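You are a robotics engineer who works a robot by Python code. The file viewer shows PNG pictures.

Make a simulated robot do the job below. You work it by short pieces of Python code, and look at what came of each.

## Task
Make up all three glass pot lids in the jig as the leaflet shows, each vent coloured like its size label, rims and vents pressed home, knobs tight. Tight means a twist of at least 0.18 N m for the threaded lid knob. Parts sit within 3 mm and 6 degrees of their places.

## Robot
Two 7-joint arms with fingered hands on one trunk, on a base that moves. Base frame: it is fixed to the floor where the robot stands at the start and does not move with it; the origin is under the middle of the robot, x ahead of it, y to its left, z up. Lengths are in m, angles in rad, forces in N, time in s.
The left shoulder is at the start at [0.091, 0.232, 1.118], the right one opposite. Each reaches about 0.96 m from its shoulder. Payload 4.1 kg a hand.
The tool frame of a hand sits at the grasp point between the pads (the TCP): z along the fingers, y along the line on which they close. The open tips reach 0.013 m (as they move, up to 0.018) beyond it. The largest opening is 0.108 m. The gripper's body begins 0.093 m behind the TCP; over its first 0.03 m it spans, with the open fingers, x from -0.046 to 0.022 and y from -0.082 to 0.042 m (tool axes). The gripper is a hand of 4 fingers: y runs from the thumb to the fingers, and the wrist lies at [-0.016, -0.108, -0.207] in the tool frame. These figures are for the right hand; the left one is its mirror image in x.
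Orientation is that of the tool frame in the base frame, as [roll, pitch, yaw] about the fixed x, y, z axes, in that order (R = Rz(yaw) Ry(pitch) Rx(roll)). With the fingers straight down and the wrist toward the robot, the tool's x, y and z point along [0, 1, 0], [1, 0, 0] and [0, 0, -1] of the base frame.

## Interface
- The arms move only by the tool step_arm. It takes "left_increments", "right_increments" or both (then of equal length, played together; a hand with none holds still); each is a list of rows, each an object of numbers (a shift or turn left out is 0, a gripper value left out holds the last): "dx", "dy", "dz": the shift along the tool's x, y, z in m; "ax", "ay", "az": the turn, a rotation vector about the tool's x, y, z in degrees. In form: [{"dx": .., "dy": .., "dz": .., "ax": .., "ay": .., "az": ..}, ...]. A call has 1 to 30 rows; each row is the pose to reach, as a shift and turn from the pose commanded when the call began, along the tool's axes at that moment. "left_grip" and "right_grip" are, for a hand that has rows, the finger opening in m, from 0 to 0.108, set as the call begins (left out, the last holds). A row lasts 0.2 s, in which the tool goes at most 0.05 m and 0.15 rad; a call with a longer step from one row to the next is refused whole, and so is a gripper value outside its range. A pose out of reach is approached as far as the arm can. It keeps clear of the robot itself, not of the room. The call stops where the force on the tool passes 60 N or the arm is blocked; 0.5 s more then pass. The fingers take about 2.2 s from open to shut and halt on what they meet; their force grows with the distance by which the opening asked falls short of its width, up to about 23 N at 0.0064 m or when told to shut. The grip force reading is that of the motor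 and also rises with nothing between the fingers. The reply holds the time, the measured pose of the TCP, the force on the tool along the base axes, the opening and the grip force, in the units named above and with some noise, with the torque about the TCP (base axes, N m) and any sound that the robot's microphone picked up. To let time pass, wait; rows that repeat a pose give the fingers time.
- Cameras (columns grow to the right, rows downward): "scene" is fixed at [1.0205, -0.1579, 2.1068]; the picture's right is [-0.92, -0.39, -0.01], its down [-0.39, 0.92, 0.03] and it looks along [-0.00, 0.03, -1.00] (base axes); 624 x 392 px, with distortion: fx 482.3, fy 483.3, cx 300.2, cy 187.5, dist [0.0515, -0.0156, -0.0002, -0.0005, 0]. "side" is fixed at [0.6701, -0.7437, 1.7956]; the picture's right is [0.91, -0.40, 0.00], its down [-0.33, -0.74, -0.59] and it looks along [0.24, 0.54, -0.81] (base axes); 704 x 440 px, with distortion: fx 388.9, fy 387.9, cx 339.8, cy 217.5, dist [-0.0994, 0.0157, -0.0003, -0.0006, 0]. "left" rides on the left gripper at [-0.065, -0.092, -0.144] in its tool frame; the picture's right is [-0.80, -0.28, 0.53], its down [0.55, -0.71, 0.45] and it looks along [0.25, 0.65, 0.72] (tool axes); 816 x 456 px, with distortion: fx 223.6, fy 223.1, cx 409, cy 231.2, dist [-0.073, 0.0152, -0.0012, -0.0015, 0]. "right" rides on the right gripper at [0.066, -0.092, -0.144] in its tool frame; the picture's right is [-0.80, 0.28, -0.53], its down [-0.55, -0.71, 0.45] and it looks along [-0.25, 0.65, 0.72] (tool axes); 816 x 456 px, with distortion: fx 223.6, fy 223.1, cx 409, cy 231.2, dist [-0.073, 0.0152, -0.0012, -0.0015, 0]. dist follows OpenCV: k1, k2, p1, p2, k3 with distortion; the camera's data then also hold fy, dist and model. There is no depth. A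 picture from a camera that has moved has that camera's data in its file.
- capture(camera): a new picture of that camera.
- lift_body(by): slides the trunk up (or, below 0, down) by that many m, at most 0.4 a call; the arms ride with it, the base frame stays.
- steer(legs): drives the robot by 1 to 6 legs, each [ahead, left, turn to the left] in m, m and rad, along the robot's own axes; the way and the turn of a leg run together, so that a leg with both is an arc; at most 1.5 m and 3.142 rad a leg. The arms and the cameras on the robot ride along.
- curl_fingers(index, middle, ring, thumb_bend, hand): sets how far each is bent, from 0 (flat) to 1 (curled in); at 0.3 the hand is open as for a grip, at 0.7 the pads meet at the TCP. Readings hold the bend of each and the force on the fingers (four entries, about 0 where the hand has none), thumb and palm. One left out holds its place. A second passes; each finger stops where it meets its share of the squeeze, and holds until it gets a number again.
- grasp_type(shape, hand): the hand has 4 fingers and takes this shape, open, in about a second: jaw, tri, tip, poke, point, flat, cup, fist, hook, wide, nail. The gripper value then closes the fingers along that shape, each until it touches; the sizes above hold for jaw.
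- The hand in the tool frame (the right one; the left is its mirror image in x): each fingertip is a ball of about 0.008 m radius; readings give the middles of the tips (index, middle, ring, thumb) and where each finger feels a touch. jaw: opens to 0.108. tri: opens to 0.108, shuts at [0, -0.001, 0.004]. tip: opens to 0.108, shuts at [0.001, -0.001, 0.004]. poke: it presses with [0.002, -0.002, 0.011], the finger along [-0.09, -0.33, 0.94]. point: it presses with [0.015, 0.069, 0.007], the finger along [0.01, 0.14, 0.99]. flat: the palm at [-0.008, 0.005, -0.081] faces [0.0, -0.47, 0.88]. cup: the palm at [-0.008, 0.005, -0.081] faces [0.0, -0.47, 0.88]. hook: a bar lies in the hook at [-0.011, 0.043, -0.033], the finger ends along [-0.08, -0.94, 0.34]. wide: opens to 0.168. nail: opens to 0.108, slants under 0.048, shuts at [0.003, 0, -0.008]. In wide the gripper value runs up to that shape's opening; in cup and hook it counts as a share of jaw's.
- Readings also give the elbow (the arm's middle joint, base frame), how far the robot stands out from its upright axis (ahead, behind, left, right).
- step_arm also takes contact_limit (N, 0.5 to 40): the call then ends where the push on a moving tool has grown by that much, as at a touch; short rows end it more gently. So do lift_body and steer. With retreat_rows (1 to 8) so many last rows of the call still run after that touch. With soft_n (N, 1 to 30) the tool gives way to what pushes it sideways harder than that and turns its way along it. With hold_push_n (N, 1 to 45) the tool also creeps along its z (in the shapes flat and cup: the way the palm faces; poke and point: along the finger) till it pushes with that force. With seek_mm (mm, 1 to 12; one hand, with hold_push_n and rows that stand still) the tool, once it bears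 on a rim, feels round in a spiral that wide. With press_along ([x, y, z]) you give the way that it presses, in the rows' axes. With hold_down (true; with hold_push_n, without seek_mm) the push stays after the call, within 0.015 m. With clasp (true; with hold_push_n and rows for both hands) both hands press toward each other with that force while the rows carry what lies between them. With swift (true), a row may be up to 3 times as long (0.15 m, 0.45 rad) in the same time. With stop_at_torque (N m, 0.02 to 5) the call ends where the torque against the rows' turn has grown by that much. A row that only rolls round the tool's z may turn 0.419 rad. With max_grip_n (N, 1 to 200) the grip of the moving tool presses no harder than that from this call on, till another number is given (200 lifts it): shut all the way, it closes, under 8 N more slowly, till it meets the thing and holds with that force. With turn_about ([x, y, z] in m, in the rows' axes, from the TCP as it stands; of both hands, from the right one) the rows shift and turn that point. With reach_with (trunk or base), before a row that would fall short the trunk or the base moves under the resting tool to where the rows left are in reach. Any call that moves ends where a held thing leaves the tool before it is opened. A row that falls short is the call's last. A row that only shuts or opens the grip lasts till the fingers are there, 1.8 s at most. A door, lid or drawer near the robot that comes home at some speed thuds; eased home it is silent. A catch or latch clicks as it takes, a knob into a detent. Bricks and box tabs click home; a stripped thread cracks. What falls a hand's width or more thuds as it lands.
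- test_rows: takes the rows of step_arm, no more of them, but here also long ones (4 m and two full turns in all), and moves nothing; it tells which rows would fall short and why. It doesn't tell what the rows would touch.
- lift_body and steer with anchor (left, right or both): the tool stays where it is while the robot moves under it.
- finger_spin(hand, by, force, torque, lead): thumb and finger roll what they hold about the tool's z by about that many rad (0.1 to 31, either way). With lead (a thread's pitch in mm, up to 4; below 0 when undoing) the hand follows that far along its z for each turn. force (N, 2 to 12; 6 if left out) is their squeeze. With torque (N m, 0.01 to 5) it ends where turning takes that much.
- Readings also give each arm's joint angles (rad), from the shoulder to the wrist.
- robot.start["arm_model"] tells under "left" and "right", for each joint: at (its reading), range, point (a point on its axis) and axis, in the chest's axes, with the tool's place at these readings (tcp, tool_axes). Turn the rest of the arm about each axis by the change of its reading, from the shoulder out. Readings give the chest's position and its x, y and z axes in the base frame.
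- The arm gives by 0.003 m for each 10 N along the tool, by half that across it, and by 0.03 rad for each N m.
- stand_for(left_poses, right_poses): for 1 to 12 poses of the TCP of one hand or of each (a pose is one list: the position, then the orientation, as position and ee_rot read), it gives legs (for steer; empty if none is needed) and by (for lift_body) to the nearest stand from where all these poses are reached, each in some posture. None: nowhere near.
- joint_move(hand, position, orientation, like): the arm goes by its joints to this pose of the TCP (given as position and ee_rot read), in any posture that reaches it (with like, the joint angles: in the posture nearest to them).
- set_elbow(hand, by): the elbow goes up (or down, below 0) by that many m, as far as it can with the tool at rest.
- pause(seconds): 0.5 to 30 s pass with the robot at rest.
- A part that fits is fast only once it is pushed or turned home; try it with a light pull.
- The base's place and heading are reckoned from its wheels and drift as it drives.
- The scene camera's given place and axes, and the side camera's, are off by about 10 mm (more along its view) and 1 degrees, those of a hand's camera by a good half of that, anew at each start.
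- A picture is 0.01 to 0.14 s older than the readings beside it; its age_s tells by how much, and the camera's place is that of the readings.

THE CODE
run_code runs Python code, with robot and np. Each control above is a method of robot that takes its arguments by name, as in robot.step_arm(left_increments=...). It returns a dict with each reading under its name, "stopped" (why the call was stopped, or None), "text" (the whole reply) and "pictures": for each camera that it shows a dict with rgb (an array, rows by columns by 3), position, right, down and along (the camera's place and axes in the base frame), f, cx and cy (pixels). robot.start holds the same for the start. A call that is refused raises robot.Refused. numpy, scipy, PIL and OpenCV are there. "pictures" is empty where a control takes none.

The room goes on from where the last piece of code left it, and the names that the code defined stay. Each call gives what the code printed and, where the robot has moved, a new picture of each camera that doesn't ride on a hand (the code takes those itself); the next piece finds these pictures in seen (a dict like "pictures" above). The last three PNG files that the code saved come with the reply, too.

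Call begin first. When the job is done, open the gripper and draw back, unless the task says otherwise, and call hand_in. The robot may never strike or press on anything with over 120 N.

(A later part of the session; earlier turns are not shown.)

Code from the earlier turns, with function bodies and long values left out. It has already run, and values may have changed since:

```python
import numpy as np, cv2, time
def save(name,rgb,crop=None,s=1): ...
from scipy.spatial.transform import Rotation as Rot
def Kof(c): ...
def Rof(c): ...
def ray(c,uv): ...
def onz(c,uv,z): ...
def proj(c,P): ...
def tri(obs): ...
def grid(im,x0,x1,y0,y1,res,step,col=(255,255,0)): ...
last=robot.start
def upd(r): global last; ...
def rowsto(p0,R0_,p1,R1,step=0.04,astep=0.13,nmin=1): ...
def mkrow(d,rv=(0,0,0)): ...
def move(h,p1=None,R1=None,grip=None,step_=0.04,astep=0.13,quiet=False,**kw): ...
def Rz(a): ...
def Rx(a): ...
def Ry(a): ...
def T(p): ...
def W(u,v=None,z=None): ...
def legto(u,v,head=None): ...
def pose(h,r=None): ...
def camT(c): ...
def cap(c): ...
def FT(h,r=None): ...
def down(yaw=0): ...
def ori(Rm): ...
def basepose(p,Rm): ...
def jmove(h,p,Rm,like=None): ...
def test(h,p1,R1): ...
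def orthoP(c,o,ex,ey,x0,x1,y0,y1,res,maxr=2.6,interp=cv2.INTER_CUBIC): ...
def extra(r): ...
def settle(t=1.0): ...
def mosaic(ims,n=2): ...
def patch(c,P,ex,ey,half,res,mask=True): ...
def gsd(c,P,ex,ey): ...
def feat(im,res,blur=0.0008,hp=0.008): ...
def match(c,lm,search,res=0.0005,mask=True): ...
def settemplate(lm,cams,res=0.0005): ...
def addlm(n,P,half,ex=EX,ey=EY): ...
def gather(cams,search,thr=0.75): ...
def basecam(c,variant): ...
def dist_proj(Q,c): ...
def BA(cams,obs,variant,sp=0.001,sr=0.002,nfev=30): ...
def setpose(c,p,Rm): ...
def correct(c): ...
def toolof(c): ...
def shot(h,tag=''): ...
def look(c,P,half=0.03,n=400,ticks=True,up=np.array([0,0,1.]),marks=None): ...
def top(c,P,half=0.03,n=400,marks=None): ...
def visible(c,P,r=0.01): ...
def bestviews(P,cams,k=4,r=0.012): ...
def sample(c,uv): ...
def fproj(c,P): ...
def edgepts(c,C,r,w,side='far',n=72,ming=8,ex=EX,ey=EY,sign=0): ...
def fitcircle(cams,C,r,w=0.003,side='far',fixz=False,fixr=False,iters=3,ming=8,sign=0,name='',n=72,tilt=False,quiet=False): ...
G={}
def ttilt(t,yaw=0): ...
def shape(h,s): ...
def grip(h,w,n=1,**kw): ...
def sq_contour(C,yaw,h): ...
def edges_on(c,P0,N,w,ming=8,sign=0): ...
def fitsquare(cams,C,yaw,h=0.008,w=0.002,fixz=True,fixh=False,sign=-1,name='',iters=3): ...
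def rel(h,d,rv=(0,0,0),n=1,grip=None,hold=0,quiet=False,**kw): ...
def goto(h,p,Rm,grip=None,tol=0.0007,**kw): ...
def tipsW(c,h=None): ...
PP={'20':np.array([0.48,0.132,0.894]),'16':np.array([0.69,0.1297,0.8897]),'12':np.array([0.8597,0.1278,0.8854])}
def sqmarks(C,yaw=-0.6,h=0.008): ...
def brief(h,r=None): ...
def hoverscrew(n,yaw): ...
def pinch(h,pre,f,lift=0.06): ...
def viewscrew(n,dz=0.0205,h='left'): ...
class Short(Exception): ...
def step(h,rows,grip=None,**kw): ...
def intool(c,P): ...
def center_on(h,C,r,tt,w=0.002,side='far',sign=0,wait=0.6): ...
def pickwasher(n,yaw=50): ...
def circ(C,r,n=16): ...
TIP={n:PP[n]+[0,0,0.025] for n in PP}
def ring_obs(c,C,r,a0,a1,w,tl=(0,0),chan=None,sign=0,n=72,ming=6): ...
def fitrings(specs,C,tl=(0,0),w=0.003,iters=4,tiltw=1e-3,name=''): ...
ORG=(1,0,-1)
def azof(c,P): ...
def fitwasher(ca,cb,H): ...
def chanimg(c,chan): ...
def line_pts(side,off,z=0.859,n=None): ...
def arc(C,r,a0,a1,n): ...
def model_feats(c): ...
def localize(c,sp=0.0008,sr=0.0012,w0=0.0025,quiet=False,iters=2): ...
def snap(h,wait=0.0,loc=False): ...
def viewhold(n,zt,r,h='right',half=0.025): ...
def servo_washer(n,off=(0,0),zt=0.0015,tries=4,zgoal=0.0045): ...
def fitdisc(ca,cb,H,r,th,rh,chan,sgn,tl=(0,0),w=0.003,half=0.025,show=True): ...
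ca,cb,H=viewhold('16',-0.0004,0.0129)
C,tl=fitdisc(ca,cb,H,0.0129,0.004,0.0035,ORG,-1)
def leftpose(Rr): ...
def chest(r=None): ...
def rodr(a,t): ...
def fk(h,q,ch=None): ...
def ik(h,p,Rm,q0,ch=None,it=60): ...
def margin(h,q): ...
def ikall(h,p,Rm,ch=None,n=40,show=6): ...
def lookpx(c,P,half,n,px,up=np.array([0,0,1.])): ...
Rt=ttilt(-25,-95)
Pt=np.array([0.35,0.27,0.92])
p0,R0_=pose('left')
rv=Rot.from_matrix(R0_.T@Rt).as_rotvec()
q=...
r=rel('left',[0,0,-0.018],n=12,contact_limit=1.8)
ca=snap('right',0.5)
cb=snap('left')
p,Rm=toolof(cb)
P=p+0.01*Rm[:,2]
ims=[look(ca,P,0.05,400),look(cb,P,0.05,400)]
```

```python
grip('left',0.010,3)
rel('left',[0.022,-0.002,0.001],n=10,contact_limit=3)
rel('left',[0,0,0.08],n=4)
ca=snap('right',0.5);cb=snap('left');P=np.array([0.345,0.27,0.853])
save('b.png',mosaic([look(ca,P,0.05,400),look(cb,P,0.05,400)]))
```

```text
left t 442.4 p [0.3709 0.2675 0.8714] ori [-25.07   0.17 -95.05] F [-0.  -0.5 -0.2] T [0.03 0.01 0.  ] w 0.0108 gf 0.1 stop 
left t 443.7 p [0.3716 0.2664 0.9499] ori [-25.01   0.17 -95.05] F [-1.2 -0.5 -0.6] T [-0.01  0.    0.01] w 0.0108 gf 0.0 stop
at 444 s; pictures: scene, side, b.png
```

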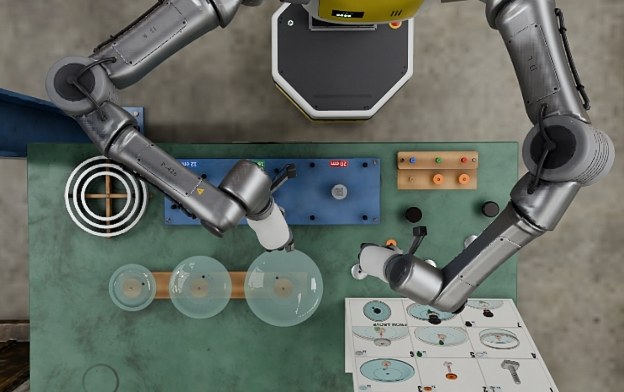

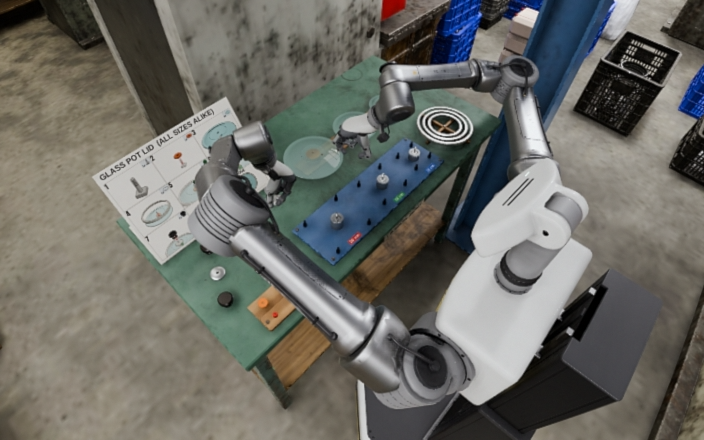

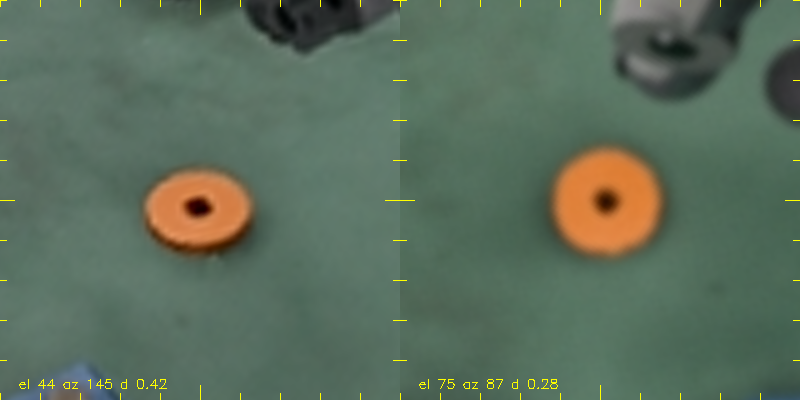

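```python
WC=fitcircle([ca,cb],[0.3465,0.2695,0.853],0.0129,0.003)[0]
move('left',[0.30,0.16,1.15],ttilt(0,-95));print(last['left_joint angles'])
def jpath(h,p,Rm,like):
    q1,_=ik(h,np.array(p),Rm,like);q0=np.array(last[h+'_joint angles']);print(q0,q1)
    for s in np.linspace(0,1,7):
        a,b,pts,_=fk(h,q0+(q1-q0)*s);print(a.round(2),'wrist',pts[5].round(2),'elbow',pts[3].round(2))
    return q1
QL=[1.75,1.25,-1.3,1.9,-1.7,1.3,-2.1]
q1=jpath('left',[0.22,0.12,1.16],down(0),QL)
```

```text
[0.3465 0.2695 0.8516] r 0.0135 views 2 n 81 med 0.28 mm tilt 
left t 445.8 p [0.2996 0.1612 1.1494] ori [  0.26   0.34 -95.05] F [-0.2 -0.4  0. ] T [ 0.05 -0.01  0.02] w 0.0108 gf 0.1 stop 
[2.138, 1.185, -2.016, 1.639, -0.374, 1.068, 1.922]
[ 2.138  1.185 -2.016  1.639 -0.374  1.068  1.922] [ 1.8752  1.4024 -1.2414  2.0318 -1.5687  1.4643 -2.055 ]
[0.3  0.16 1.15] wrist [0.19 0.18 1.36] elbow [-0.03 -0.07  1.37]
[0.29 0.16 1.14] wrist [0.2  0.15 1.36] elbow [-0.05 -0.07  1.36]
[0.29 0.16 1.15] wrist [0.21 0.12 1.36] elbow [-0.06 -0.08  1.35]
[0.3  0.15 1.16] wrist [0.21 0.09 1.36] elbow [-0.07 -0.08  1.34]
[0.3  0.13 1.16] wrist [0.21 0.06 1.37] elbow [-0.08 -0.09  1.34]
[0.27 0.12 1.16] wrist [0.21 0.04 1.37] elbow [-0.09 -0.1   1.33]
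[0.22 0.12 1.16] wrist [0.2  0.01 1.37] elbow [-0.1  -0.11  1.32]
at 446 s; pictures: scene, side
```

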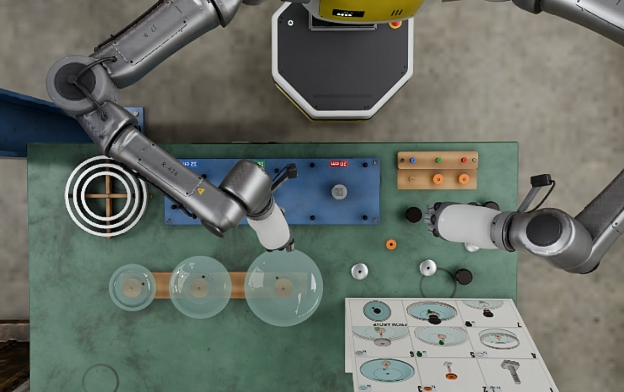

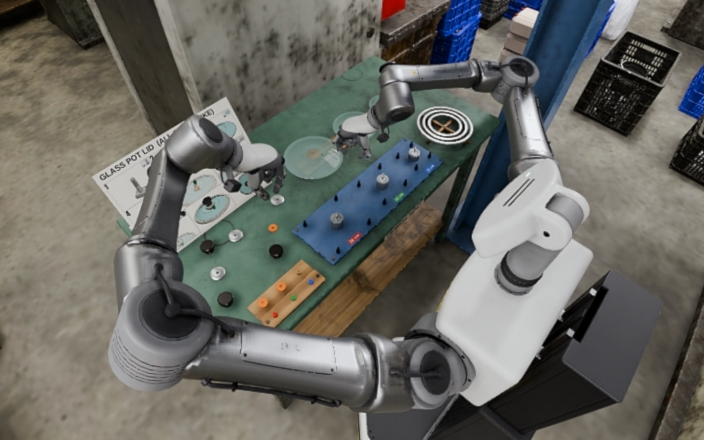

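```python
jmove('left',[0.22,0.12,1.16],down(0),like=q1)
move('left',[0.12,0.27,0.99],down(-15),quiet=True)
def nailpick(C,r,zs,yaw,th,open_=None,f=5,sign=0,h='right',xoff=0.0015):
    C=np.array(C);tt=np.array([xoff*(1 if h=='right' else -1),0.0003,zs-C[2]]);o=open_ or 2*r+0.011
    move(h,[C[0],C[1],max(pose(h)[0][2],0.95)],down(yaw),grip=o,quiet=True)
    move(h,[C[0],C[1],zs+0.03],down(yaw),quiet=True)
    d,c=center_on(h,C,r,tt,0.003,sign=sign)
    rel(h,d+[0,0,0.005],n=3,contact_limit=3,quiet=True)
    for i in range(3):
        d,c=center_on(h,C,r,tt,0.003,sign=sign)
        if np.linalg.norm(d[:2])<0.0007: break
        rel(h,[d[0],d[1],0],hold=1,quiet=True)
    step(h,[mkrow((0,0,0))]*8,hold_push_n=3);brief(h)
    r_=step(h,[mkrow((0,0,0))]*8,0.0,hold_push_n=3,max_grip_n=f);brief(h);print(r_[h+'_finger forces'],r_.get(h+'_touch'))
    rel(h,[0,0,0.048],n=6);print(last[h+'_finger forces'])
WC=np.array([0.3465,0.2695,0.853])
nailpick(WC,0.0129,0.849,15,0.004)
rel('right',[0,0,0.05],n=3,quiet=True)
move('right',TIP['20']+[0,0,0.03],down(10),quiet=True)
move('left',[0.27,0.22,0.97],down(-20),quiet=True)
move('right',TIP['20']+[0,0,0.012],down(10))
ca,cb,H=viewhold('20',-0.001,0.0129)
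C,tl=fitdisc(ca,cb,H,0.0129,0.004,0.0035,ORG,-1);print((C-TIP['20'])*1000,intool(ca,C),last['right_finger forces'])
```

```text
left t 450.9 p [0.2212 0.1197 1.1596] ori [-0.15  0.06  0.01] F [-0.3  0.5 -0.7] T [-0.04  0.02  0.03] w 0.0108 gf 0.1 stop 
centre [0.3468 0.2692 0.853 ] offset [ -0.7412  -3.5506 -29.8627]
centre [0.3468 0.2692 0.853 ] offset [ 2.758  -0.0834 -5.9903]
centre [0.3474 0.2688 0.853 ] offset [-0.9115  0.7497 -5.827 ]
centre [0.3468 0.2688 0.853 ] offset [-1.1088  0.1153 -4.1307]
right t 464.9 p [0.3483 0.2702 0.852 ] ori [ 0.26  0.17 14.79] F [-0.9  0.9  3.1] T [0.11 0.05 0.  ] w 0.0373 gf 0.1 stop 
right t 467.5 p [0.349  0.2696 0.8509] ori [ 0.15  0.06 14.79] F [-0.3 -0.1  3.2] T [-0.06 -0.01  0.  ] w 0.0178 gf 5.1 stop 
[4.5, 0.1, 0.1, 0.1, 4.7, 0.0] [[0.0007, 0.0142, -0.0022], None, None, [0.0034, -0.0118, -0.0017]]
right t 469.0 p [0.3472 0.2691 0.8821] ori [ 0.15  0.06 14.79] F [-0.1  0.4 -0.3] T [-0.03  0.   -0.01] w 0.0082 gf 0.1 stop stopped in row 6 (right hand): the held thing left the tool; the commanded pose is now the measured one
Traceback (most recent call last):
  File "code74", line 18, in <module>
    nailpick(WC,0.0129,0.849,15,0.004)
    ~~~~~~~~^^^^^^^^^^^^^^^^^^^^^^^^^^
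  File "code74", line 16, in nailpick
    rel(h,[0,0,0.048],n=6);print(last[h+'_finger forces'])
    ~~~^^^^^^^^^^^^^^^^^^^
  File "code24", line 44, in rel
    r=step(h,rows,grip,**kw)
  File "code47", line 10, in step
    brief(h); raise Short(r['stopped'])
              ^^^^^^^^^^^^^^^^^^^^^^^^^
Short: stopped in row 6 (right hand): the held thing left the tool; the commanded pose is now the measured one
at 469 s; pictures: scene, side
```

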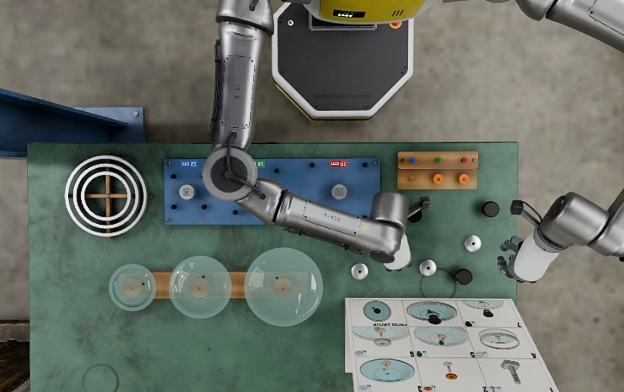

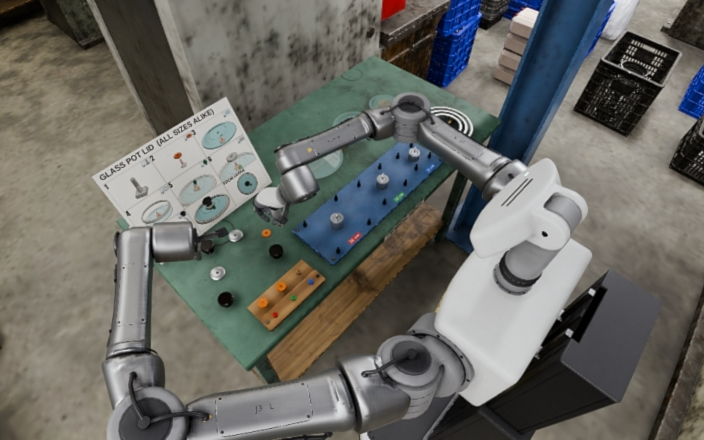

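```python
move('right',[0.36,0.27,0.92],down(15),grip=0.037)
ca=snap('right',0.6);cb=snap('left');P=np.array([0.32,0.265,0.853])
save('b.png',mosaic([look(ca,P,0.05,500),look(cb,P,0.05,500)]))
```

```text
right t 470.1 p [0.3607 0.2701 0.919 ] ori [ 0.15  0.06 14.79] F [ 0.9 -0.1  0.7] T [ 0.02 -0.03 -0.02] w 0.035 gf 0.0 stop
at 471 s; pictures: scene, side, b.png
```

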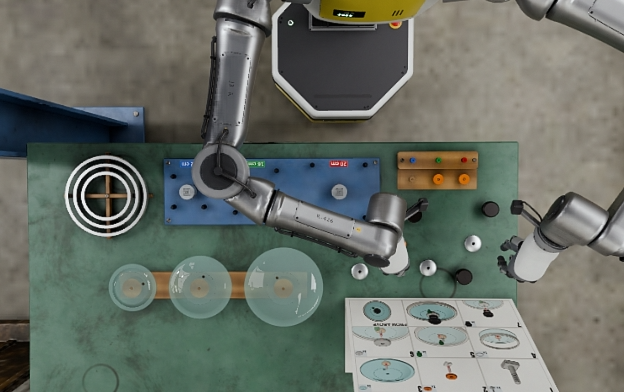

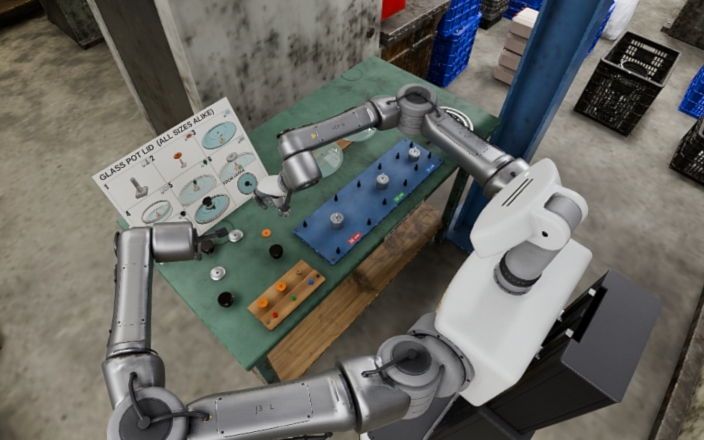

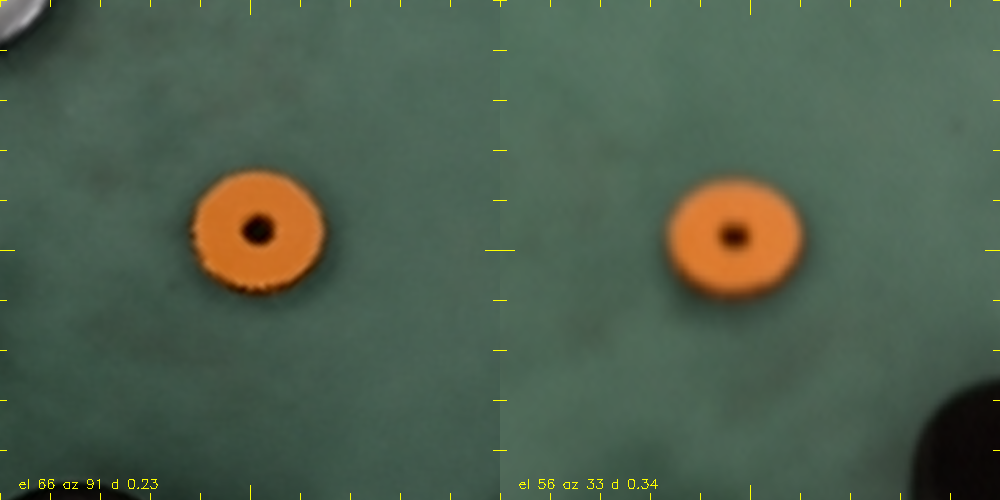

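```python
def nailtry(C,r,zs,yaw,push=3,f=5,sign=0,h='right',xoff=-0.0005,open_=None,lift=0.005):
    C=np.array(C);tt=np.array([xoff*(1 if h=='right' else -1),0.0003,zs-C[2]]);o=open_ or 2*r+0.011
    move(h,[C[0],C[1],zs+0.03],down(yaw),grip=o,quiet=True)
    d,c=center_on(h,C,r,tt,0.004,sign=sign)
    rel(h,d+[0,0,0.005],n=3,contact_limit=3,quiet=True)
    for i in range(5):
        d,c=center_on(h,C,r,tt,0.003,sign=sign)
        if np.linalg.norm(d[:2])<0.0008: break
        rel(h,[d[0]*0.7,d[1]*0.7,0],hold=1,quiet=True)
    step(h,[mkrow((0,0,0))]*8,hold_push_n=push);brief(h)
    c=snap(h);q=fitcircle([c],C,r,0.003,fixz=True,fixr=True,sign=sign,quiet=True);print('in tool',intool(c,q[0]))
    r_=step(h,[mkrow((0,0,0))]*8,0.0,hold_push_n=push,max_grip_n=f);brief(h);print(r_[h+'_finger forces'],r_.get(h+'_touch'),r_[h+'_fingertips'])
    rel(h,[0,0,lift],n=2);print(last[h+'_finger forces'],last.get(h+'_touch'))
    for i in range(3):
        r_=settle(1.0);print(r_[h+'_gripper_width'],r_[h+'_finger forces'],r_.get(h+'_touch'),r_['stopped'])
WC=fitcircle([ca,cb],[0.3215,0.2693,0.853],0.0129,0.003,fixz=True)[0]
try: nailtry(WC,0.0129,0.849,15,push=6,f=6)
except Short as e: print(e)
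ca=snap('right');cb=snap('left')
save('b.png',mosaic([look(ca,WC,0.03,500),look(cb,WC,0.03,500)]))
```

```text
[0.3214 0.2696 0.853 ] r 0.0130 views 2 n 81 med 0.21 mm tilt 
centre [0.3219 0.2686 0.853 ] offset [  0.6889  -1.1302 -31.2297]
centre [0.3218 0.2696 0.853 ] offset [-1.8476  0.8651 -5.9168]
centre [0.3207 0.2686 0.853 ] offset [ 0.0065  0.3598 -5.3721]
right t 477.9 p [0.3222 0.2703 0.8505] ori [ 0.32  0.23 15.08] F [0.6 1.2 6.3] T [0.08 0.   0.  ] w 0.037 gf 0.0 stop 
in tool [-0.0008  0.0006 -0.0021]
right t 480.0 p [0.322  0.2703 0.8506] ori [ 0.21  0.23 15.08] F [ 0.7 -0.1  7.2] T [ 0.01  0.04 -0.04] w 0.0179 gf 6.3 stop 
[9.2, 0.1, 0.0, 0.0, 6.4, 0.1] [[0.001, 0.0149, -0.0014], None, None, [-0.0005, -0.0095, -0.0015]] [[0.0018, 0.0184, -0.008], [-0.0092, -0.0033, -0.061], [-0.0265, -0.0054, -0.0685], [0.0014, -0.0164, -0.0092]]
right t 480.8 p [0.3207 0.2699 0.8537] ori [-0.09  0.   15.2 ] F [ 0.2  0.2 -0.3] T [0.02 0.02 0.02] w 0.0162 gf 5.9 stop 
[4.6, 0.0, 0.0, 0.0, 4.6, 0.1] [[-0.0018, 0.0137, -0.0016], None, None, [-0.0037, -0.0102, -0.0006]]
0.0161 [4.5, 0.1, 0.0, 0.0, 4.5, 0.0] [[-0.0018, 0.0141, 0.0003], None, None, [-0.0037, -0.0095, -0.0009]] None
0.0161 [4.5, 0.1, 0.0, 0.0, 4.4, 0.0] [[-0.0023, 0.0146, -0.001], None, None, [-0.004, -0.0096, -0.0006]] None
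0.0161 [4.5, 0.0, 0.1, 0.0, 4.5, 0.0] [[-0.002, 0.0136, 0.0002], None, None, [-0.0037, -0.0095, -0.0013]] None
at 484 s; pictures: scene, side, b.png
```

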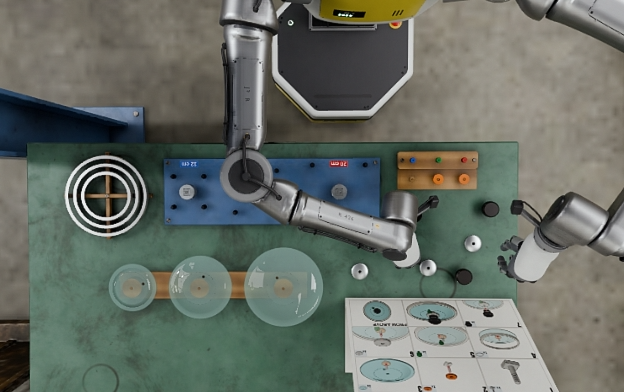

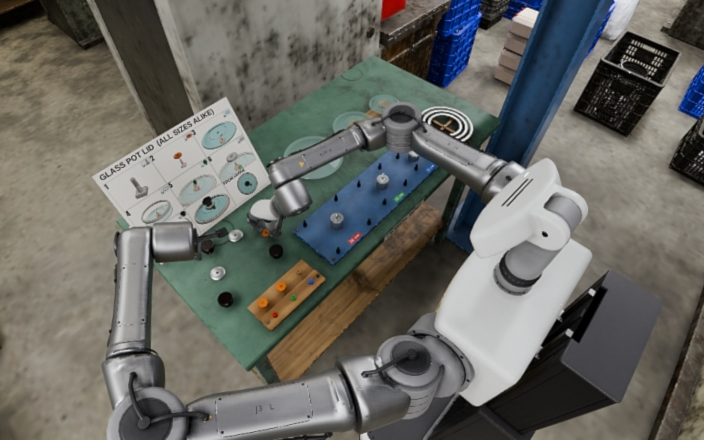

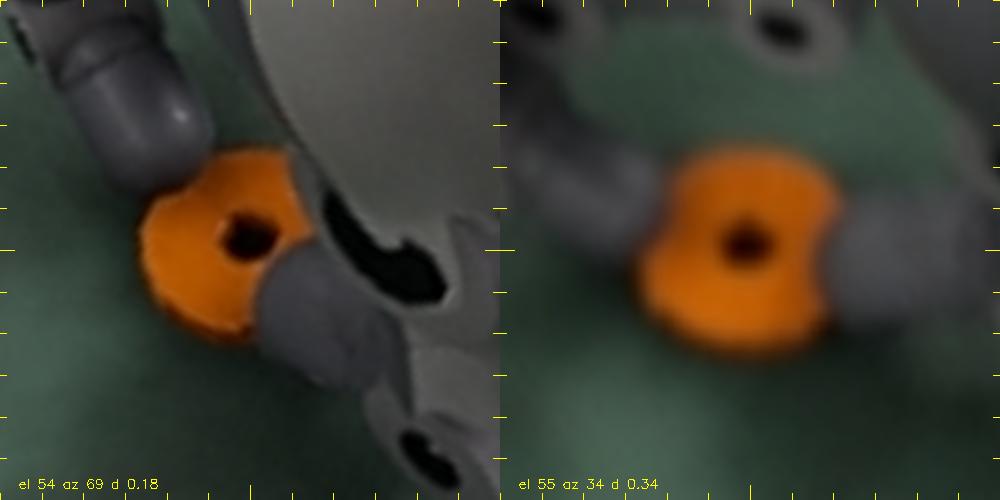

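```python
rel('right',[0,0,0.006],n=3)
for i in range(2):
    r_=settle(1.0);print(r_['right_gripper_width'],r_['right_finger forces'],r_.get('right_touch'),r_['stopped'])
assert r_['right_gripper_width']>0.014 and r_['right_finger forces'][0]>3
rel('right',[0.02,0,0.08],n=12,quiet=True)
move('right',TIP['20']+[0,0,0.025],down(10),step_=0.015,quiet=True)
move('left',[0.27,0.22,0.97],down(-20),quiet=True)
move('right',TIP['20']+[0,0,0.012],down(10),step_=0.006)
ca,cb,H=viewhold('20',-0.001,0.0129)
C,tl=fitdisc(ca,cb,H,0.0129,0.004,0.0035,ORG,-1,tl=(-0.05,-0.15));print((C-TIP['20'])*1000,intool(ca,C),last['right_finger forces'])
```

```text
right t 484.7 p [0.3211 0.2694 0.8586] ori [-0.09  0.   15.2 ] F [-0.4 -0.3  0.1] T [ 0.02 -0.03  0.  ] w 0.0161 gf 6.0 stop 
0.0161 [4.7, 0.0, 0.0, 0.1, 4.5, 0.1] [[-0.0018, 0.0136, 0.0003], None, None, [-0.0043, -0.0106, -0.0008]] None
0.0161 [4.5, 0.1, 0.0, 0.0, 4.4, 0.0] [[-0.0022, 0.0135, 0.0007], None, None, [-0.0045, -0.01, -0.0004]] None
right t 495.2 p [0.481  0.1311 0.9311] ori [ 0.09 -0.06  9.7 ] F [-0.1  0.2 -0.7] T [-0.03  0.01  0.02] w 0.0161 gf 6.0 stop 
loc right dp [-0.2  0.1  0.2] dr [ 0.04 -0.01 -0.  ] n 184 inl 137
loc left dp [ 0.2  0.1 -0. ] dr [ 0.01 -0.   -0.  ] n 83 inl 53
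tool [0.4813 0.1318 0.9304] [ 0.06 -0.04  9.76]
 [0.4824 0.133  0.9309] tilt [ 1.7 -7.7] n 131 med 0.28
[ 2.4373  0.9996 11.9134] [-0.0013  0.001  -0.0005] [5.2, 0.1, 0.0, 0.1, 5.2, 0.1]
at 496 s; pictures: scene, side, a.png
```

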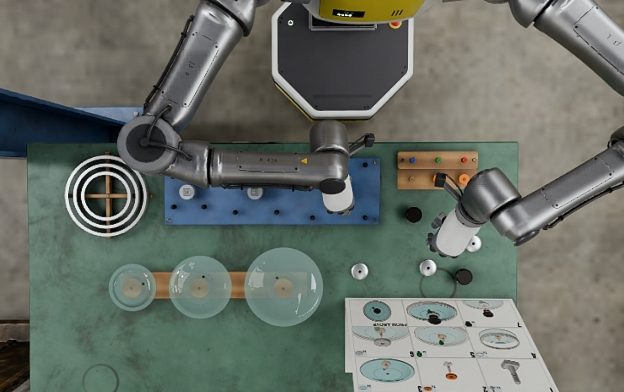

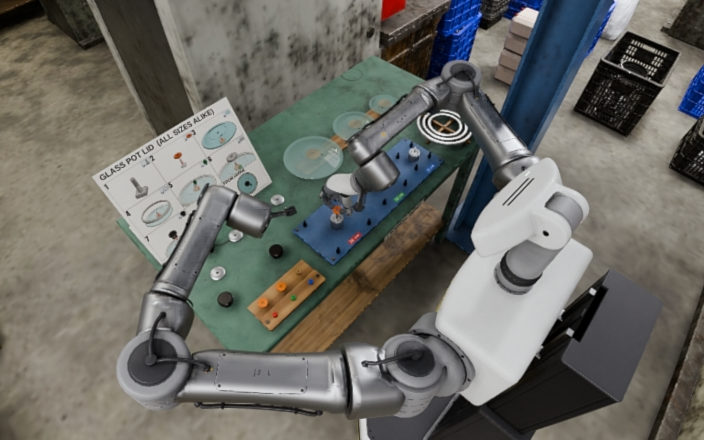

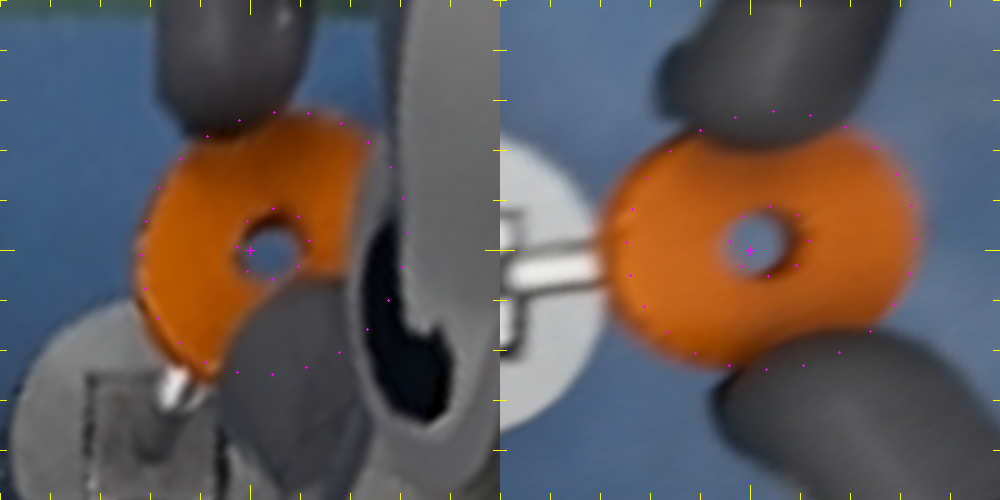

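```python
rel('right',[-0.002,-0.001,-0.005],[0,12.0,0],n=5)
ca,cb,H=viewhold('20',-0.0005,0.0129)
C,tl=fitdisc(ca,cb,H,0.0129,0.003,0.0035,ORG,-1);print((C-TIP['20'])*1000,intool(ca,C),last['right_finger forces'])
```

```text
right t 498.0 p [0.4785 0.1319 0.9258] ori [ 2.04 11.92  9.98] F [0.4 0.4 0.2] T [-0.01 -0.04  0.  ] w 0.0161 gf 6.5 stop 
loc right dp [ 0.8 -0.4  0.1] dr [-0.01  0.02 -0.01] n 137 inl 96
loc left dp [0.1 0.1 0.1] dr [-0.01  0.01 -0.  ] n 84 inl 50
tool [0.48   0.1319 0.9261] [ 1.99 11.95  9.97]
 [0.4808 0.1331 0.9266] tilt [3.4 1.8] n 131 med 0.28
[0.8257 1.1043 7.6185] [-0.0009  0.0011 -0.0007] [5.2, 0.0, 0.0, 0.1, 5.1, 0.1]
at 499 s; pictures: scene, side, a.png
```

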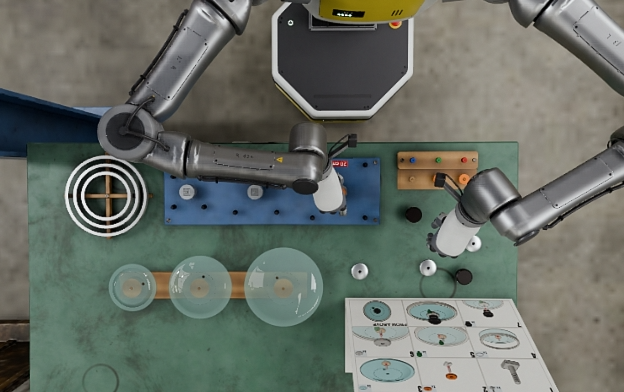

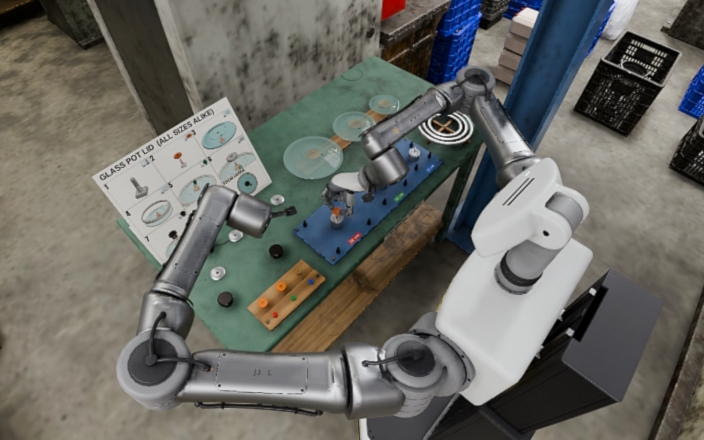

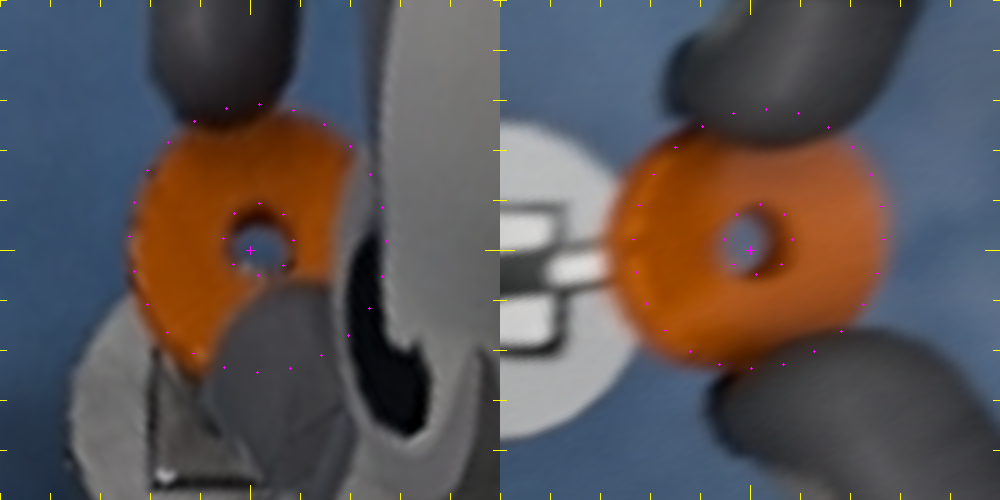

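```python
def thread(n,r,th,rh,chan,sgn,zt,off=(0,0),gap=0.001,tol=0.0006,tries=4):
    for i in range(tries):
        ca,cb,H=viewhold(n,zt,r)
        C,tl=fitdisc(ca,cb,H,r,th,rh,chan,sgn); e=TIP[n]+[off[0],off[1],th+gap+0.001]-C; print('err',e*1000,last['right_finger forces'])
        if np.linalg.norm(tl)>0.15: raise Short('tilt')
        if np.linalg.norm(e[:2])<tol and e[2]>-0.002: return True
        rel('right',e*[0.8,0.8,1 if e[2]<0 else 0],n=2,hold=1,quiet=True,contact_limit=2)
    return False
ok=thread('20',0.0129,0.003,0.0035,ORG,-1,-0.0006,(0,0.0004));print(ok)
if ok:
    rel('right',[0,0,-0.009],n=9,contact_limit=1.5);print(last['right_finger forces'])
    ca,cb,H=viewhold('20',-0.0005,0.0129)
```

```text
loc right dp [ 0.7 -0.4  0.1] dr [-0.01  0.01  0.  ] n 137 inl 95
loc left dp [ 0.2 -0.  -0.3] dr [-0.01  0.02  0.03] n 86 inl 52
tool [0.48   0.1319 0.9262] [ 1.99 11.94  9.98]
 [0.481  0.1331 0.9263] tilt [3.2 1.4] n 130 med 0.28
err [-0.9593 -0.6773 -2.3427] [5.2, 0.0, 0.0, 0.1, 5.1, 0.1]
loc right dp [-0.1  0.1  0.3] dr [ 0.03  0.06 -0.02] n 130 inl 95
loc left dp [0.2 0.1 0.2] dr [-0.01  0.01  0.01] n 85 inl 45
tool [0.4788 0.131  0.924 ] [ 2.03 12.02 10.02]
 [0.48   0.1326 0.9245] tilt [-0.2  1.4] n 129 med 0.26
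err [ 0.0141 -0.1865 -0.5172] [5.2, 0.0, 0.0, 0.1, 5.2, 0.0]
True
right t 502.6 p [0.4792 0.1291 0.9143] ori [ 2.04 11.92 10.1 ] F [-0.4 -0.  -0.1] T [0.02 0.01 0.02] w 0.0176 gf 5.9 stop 
[4.4, 0.0, 0.0, 0.0, 4.3, 0.1]
loc right dp [-0.1  0.4 -0.1] dr [0.02 0.05 0.01] n 132 inl 95
loc left dp [0.1 0.2 0.3] dr [-0.01 -0.    0.01] n 81 inl 41
tool [0.4792 0.1297 0.9136] [ 2.   12.01  9.96]
at 503 s; pictures: scene, side, a.png
```

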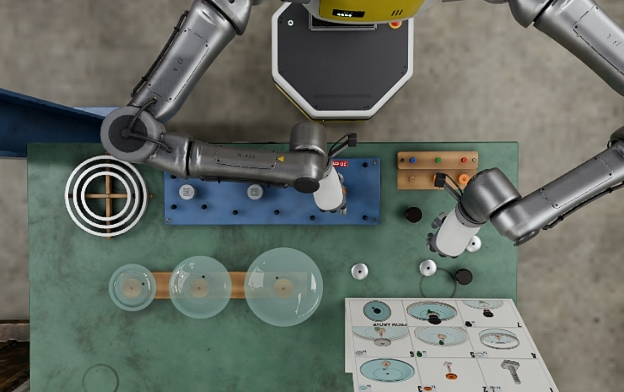

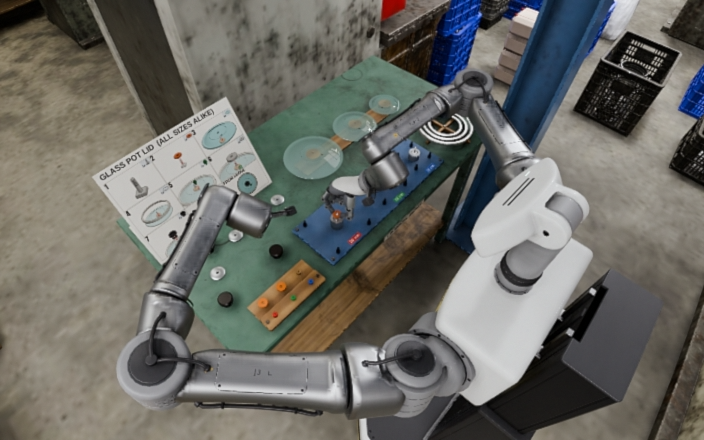

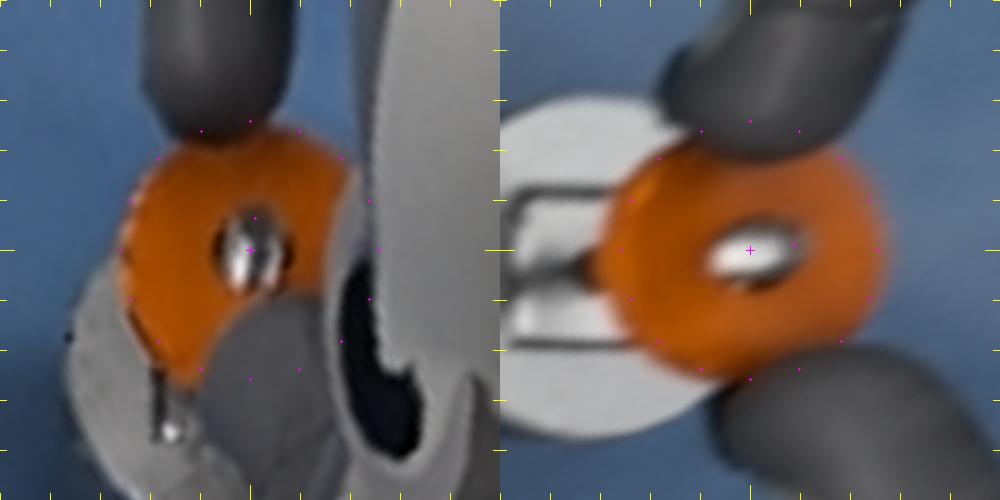

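```python
try: rel('right',[0,0.0006,-0.016],n=10,contact_limit=2)
except Short as e: print(e)
grip('right',0.036,3);rel('right',[0,0,0.06],n=4)
ca=snap('right',0.5);cb=snap('left')
save('b.png',mosaic([look(ca,PP['20']+[0,0,0.008],0.03,400),look(cb,PP['20']+[0,0,0.008],0.03,400)]))
```

```text
right t 505.5 p [0.4797 0.131  0.8989] ori [ 2.04 11.92 10.1 ] F [-1.8 -0.3  0.2] T [0.   0.   0.01] w 0.0176 gf 5.6 stop 
right t 508.3 p [0.4765 0.1313 0.9614] ori [ 2.04 12.09  9.98] F [-0.9  0.4  0.3] T [0.01 0.02 0.  ] w 0.0348 gf 0.0 stop
at 509 s; pictures: scene, side, b.png
```

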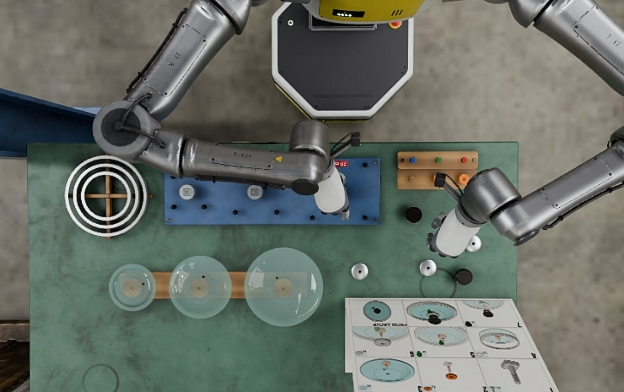

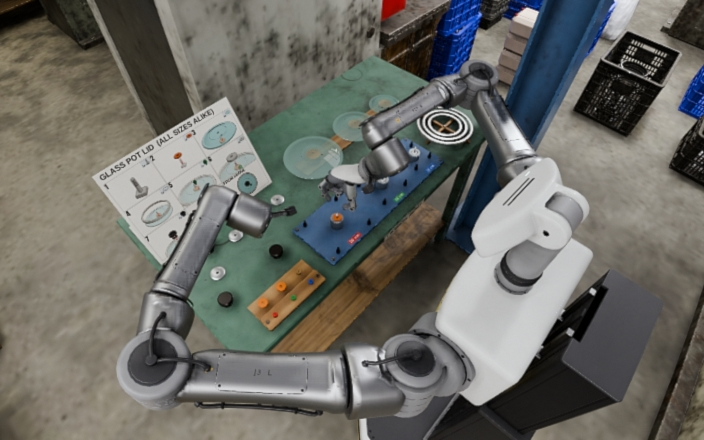

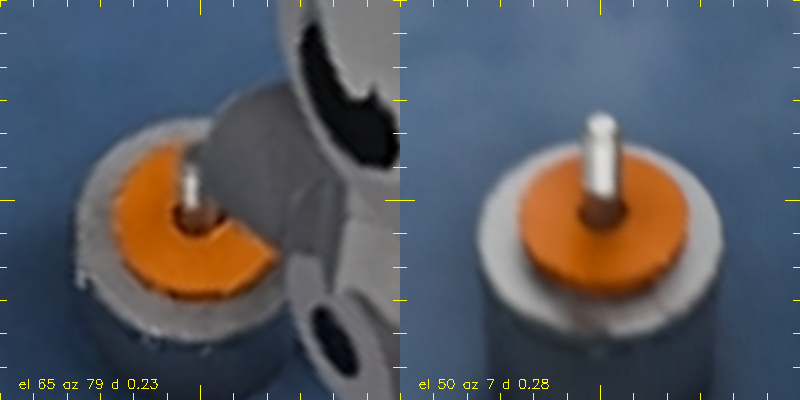

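```python
move('left',[0.0,0.2,1.02],down(-5),quiet=True)
def pegpick(n,yaw=35):
    C=G[n][0];tt=np.array([-0.0008,0.0003,-0.0022])
    move('right',[C[0],C[1],0.96],down(yaw),grip=0.037,quiet=True)
    move('right',[C[0],C[1],0.89],down(yaw),quiet=True)
    d,c=center_on('right',C,0.0129,tt)
    rel('right',d+[0,0,0.004],n=3,contact_limit=3,quiet=True)
    for i in range(6):
        d,c=center_on('right',C,0.0129,tt)
        if np.linalg.norm(d[:2])<0.0008 and abs(d[2])<0.0007: break
        rel('right',d*[0.7,0.7,0.9],hold=1,quiet=True,contact_limit=3)
    r_=step('right',[mkrow((0,0,0))]*6,0.0,max_grip_n=6);brief('right');print(r_['right_finger forces'],r_.get('right_touch'))
    rel('right',[0,0,0.0025],n=2);r_=settle(1.5);print(r_['right_gripper_width'],r_['right_finger forces'],r_.get('right_touch'))
    ca=snap('right');save('b.png',mosaic([look(c,C,0.03,400),look(ca,C,0.03,400)]))
pegpick('w1')
```

```text
centre [0.2296 0.1043 0.8648] offset [  0.9814  -0.6429 -28.2237]
centre [0.2309 0.1047 0.8648] offset [-0.3175 -1.1187 -3.845 ]
centre [0.2303 0.1044 0.8648] offset [-0.2899 -0.0259 -0.8118]
centre [0.2296 0.1054 0.8648] offset [-0.1472 -0.5276 -0.4128]
right t 521.6 p [0.2295 0.1044 0.8633] ori [ 0.03 -0.11 35.08] F [-0.3 -0.3  1.3] T [-0.03 -0.01 -0.01] w 0.0169 gf 5.8 stop 
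[5.7, 0.0, 0.1, 0.0, 5.9, 0.1] [[-0.0024, 0.012, -0.0011], None, None, [-0.003, -0.0123, -0.0007]]
right t 522.3 p [0.2302 0.104  0.8647] ori [ 0.03 -0.11 35.08] F [0.7 0.1 0.2] T [ 0.02  0.05 -0.02] w 0.0165 gf 5.5 stop 
0.0159 [6.1, 0.1, 0.0, 0.1, 5.5, 0.1] [[-0.0015, 0.0117, -0.0011], None, None, [-0.0037, -0.0119, -0.0008]]
at 524 s; pictures: scene, side, b.png
```

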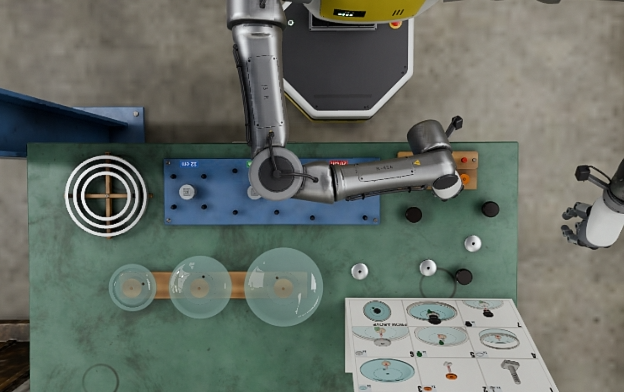

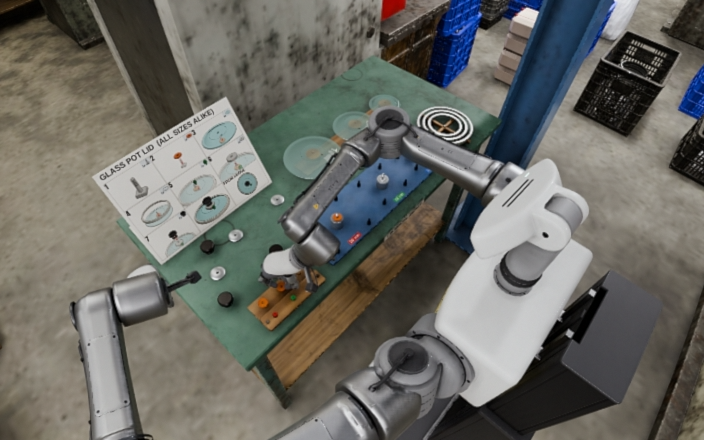

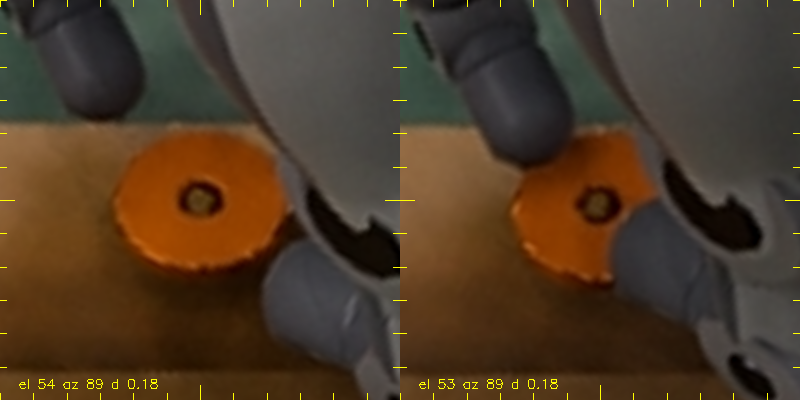

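```python
def liftcheck():
    rel('right',[0,0,0.003],n=2,quiet=True)
    for i in range(2):
        r_=settle(1.0);print(r_['right_gripper_width'],r_['right_finger forces'],r_.get('right_touch'),r_['stopped'])
    assert r_['right_gripper_width']>0.014 and r_['right_finger forces'][0]>3
    rel('right',[0,0,0.085],n=12,quiet=True)
liftcheck()
move('right',[0.84,0.128,0.95],down(-12),step_=0.025,quiet=True);print(last['right_joint angles'])
move('left',[0.3,0.2,1.0],down(-15),quiet=True)
move('left',[0.64,0.17,0.97],down(-20),quiet=True)
move('right',TIP['12']+[0,0,0.012],Ry(5)@down(-12),step_=0.008)
ca,cb,H=viewhold('12',-0.0006,0.0129)
C,tl=fitdisc(ca,cb,H,0.0129,0.003,0.0035,ORG,-1,tl=(0,-0.05));print((C-TIP['12'])*1000,intool(ca,C),last['right_finger forces'])
```

```text
0.0152 [6.2, 0.0, 0.0, 0.0, 6.1, 0.0] [[-0.0015, 0.0122, -0.0008], None, None, [-0.0037, -0.0123, -0.0015]] None
0.0143 [5.8, 0.0, 0.0, 0.0, 5.5, 0.0] [[-0.0023, 0.0125, -0.0001], None, None, [-0.0038, -0.0108, -0.0009]] None
[1.278, 1.791, -1.333, 2.077, -1.901, 0.939, -2.162]
right t 542.3 p [0.859  0.1285 0.9235] ori [ -1.07   4.93 -11.85] F [ 0.  -0.2 -0.6] T [ 0.02 -0.01 -0.03] w 0.0149 gf 5.8 stop 
loc right dp [-0.4  0.4 -0.5] dr [ 0.04  0.01 -0.02] n 180 inl 124
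loc left dp [0.3 0.  0.3] dr [ 0.02  0.01 -0.1 ] n 240 inl 141
tool [0.859  0.1292 0.9221] [ -1.01   4.97 -11.87]
 [0.8598 0.1291 0.9207] tilt [-2.3 -8.3] n 131 med 0.29
[ 0.0516  1.2696 10.2557] [-0.0009  0.0001  0.0013] [5.2, 0.0, 0.1, 0.0, 5.2, 0.0]
at 543 s; pictures: scene, side, a.png
```

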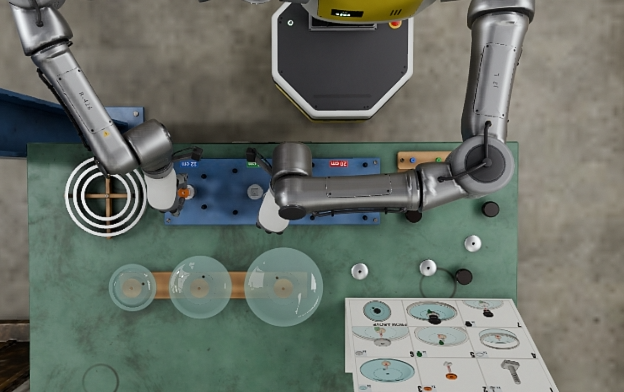

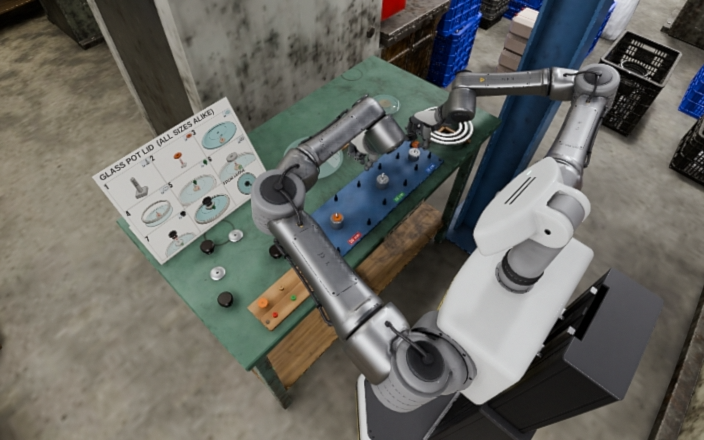

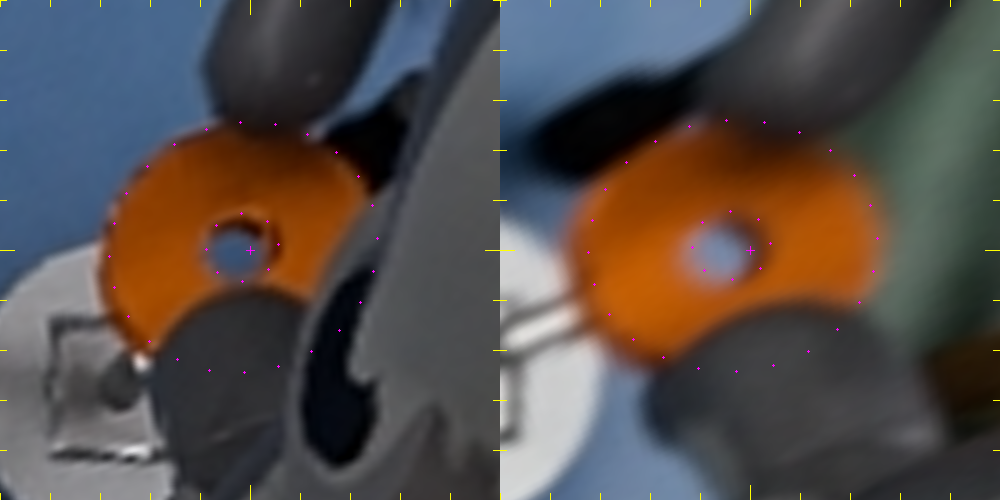

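```python
rel('right',[0,-0.001,-0.003],[2.5,10.5,0],n=4)
ok=thread('12',0.0129,0.003,0.0035,ORG,-1,0.0008,(-0.0002,0.0003));print(ok)
if ok:
    rel('right',[0,0,-0.009],n=9,contact_limit=1.5);print(last['right_finger forces'])
    ca,cb,H=viewhold('12',0.0008,0.0129)
```

```text
right t 544.9 p [0.8576 0.1297 0.9208] ori [ -0.55  15.87 -11.62] F [0.4 0.8 0.7] T [-0.    0.02  0.02] w 0.015 gf 5.8 stop 
loc right dp [ 0.6 -0.  -1.3] dr [ 0.02 -0.04 -0.02] n 193 inl 126
loc left dp [0.4 0.  0.3] dr [ 0.01  0.03 -0.06] n 238 inl 145
tool [0.8585 0.1296 0.919 ] [ -0.55  15.82 -11.72]
 [0.8583 0.1293 0.9185] tilt [-3.8  0.3] n 123 med 0.38
err [ 1.2082 -1.17   -3.0932] [5.2, 0.0, 0.0, 0.1, 5.2, 0.0]
loc right dp [ 0.4  1.8 -0.6] dr [ 0.05 -0.06 -0.05] n 188 inl 125
loc left dp [0.5 0.1 0.2] dr [ 0.01  0.04 -0.07] n 239 inl 152
tool [0.8588 0.1274 0.9166] [ -0.45  15.82 -11.69]
 [0.8583 0.1269 0.9163] tilt [-5.7 -0.6] n 127 med 0.26
err [ 1.1856  1.2087 -0.9225] [5.2, 0.1, 0.0, 0.0, 5.2, 0.0]
loc right dp [ 0.  -0.2 -1.1] dr [ 0.03 -0.   -0.04] n 190 inl 121
loc left dp [0.4 0.  0.2] dr [ 0.02  0.03 -0.07] n 240 inl 131
tool [0.8602 0.1277 0.9152] [ -0.53  15.81 -11.69]
 [0.8598 0.1271 0.915 ] tilt [-7.8 -0.6] n 126 med 0.30
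err [-0.2722  0.9932  0.4215] [5.2, 0.1, 0.0, 0.1, 5.1, 0.0]
loc right dp [ 0.9 -0.2 -0.2] dr [ 0.03 -0.02 -0.06] n 191 inl 126
loc left dp [0.4 0.1 0.2] dr [ 0.02  0.02 -0.07] n 237 inl 149
tool [0.8604 0.129  0.915 ] [ -0.53  15.84 -11.7 ]
 [0.8603 0.1286 0.9145] tilt [-2.7  1.5] n 127 med 0.36
err [-0.7544 -0.4654  0.8636] [5.2, 0.0, 0.0, 0.0, 5.2, 0.1]
False
at 552 s; pictures: scene, side, a.png
```

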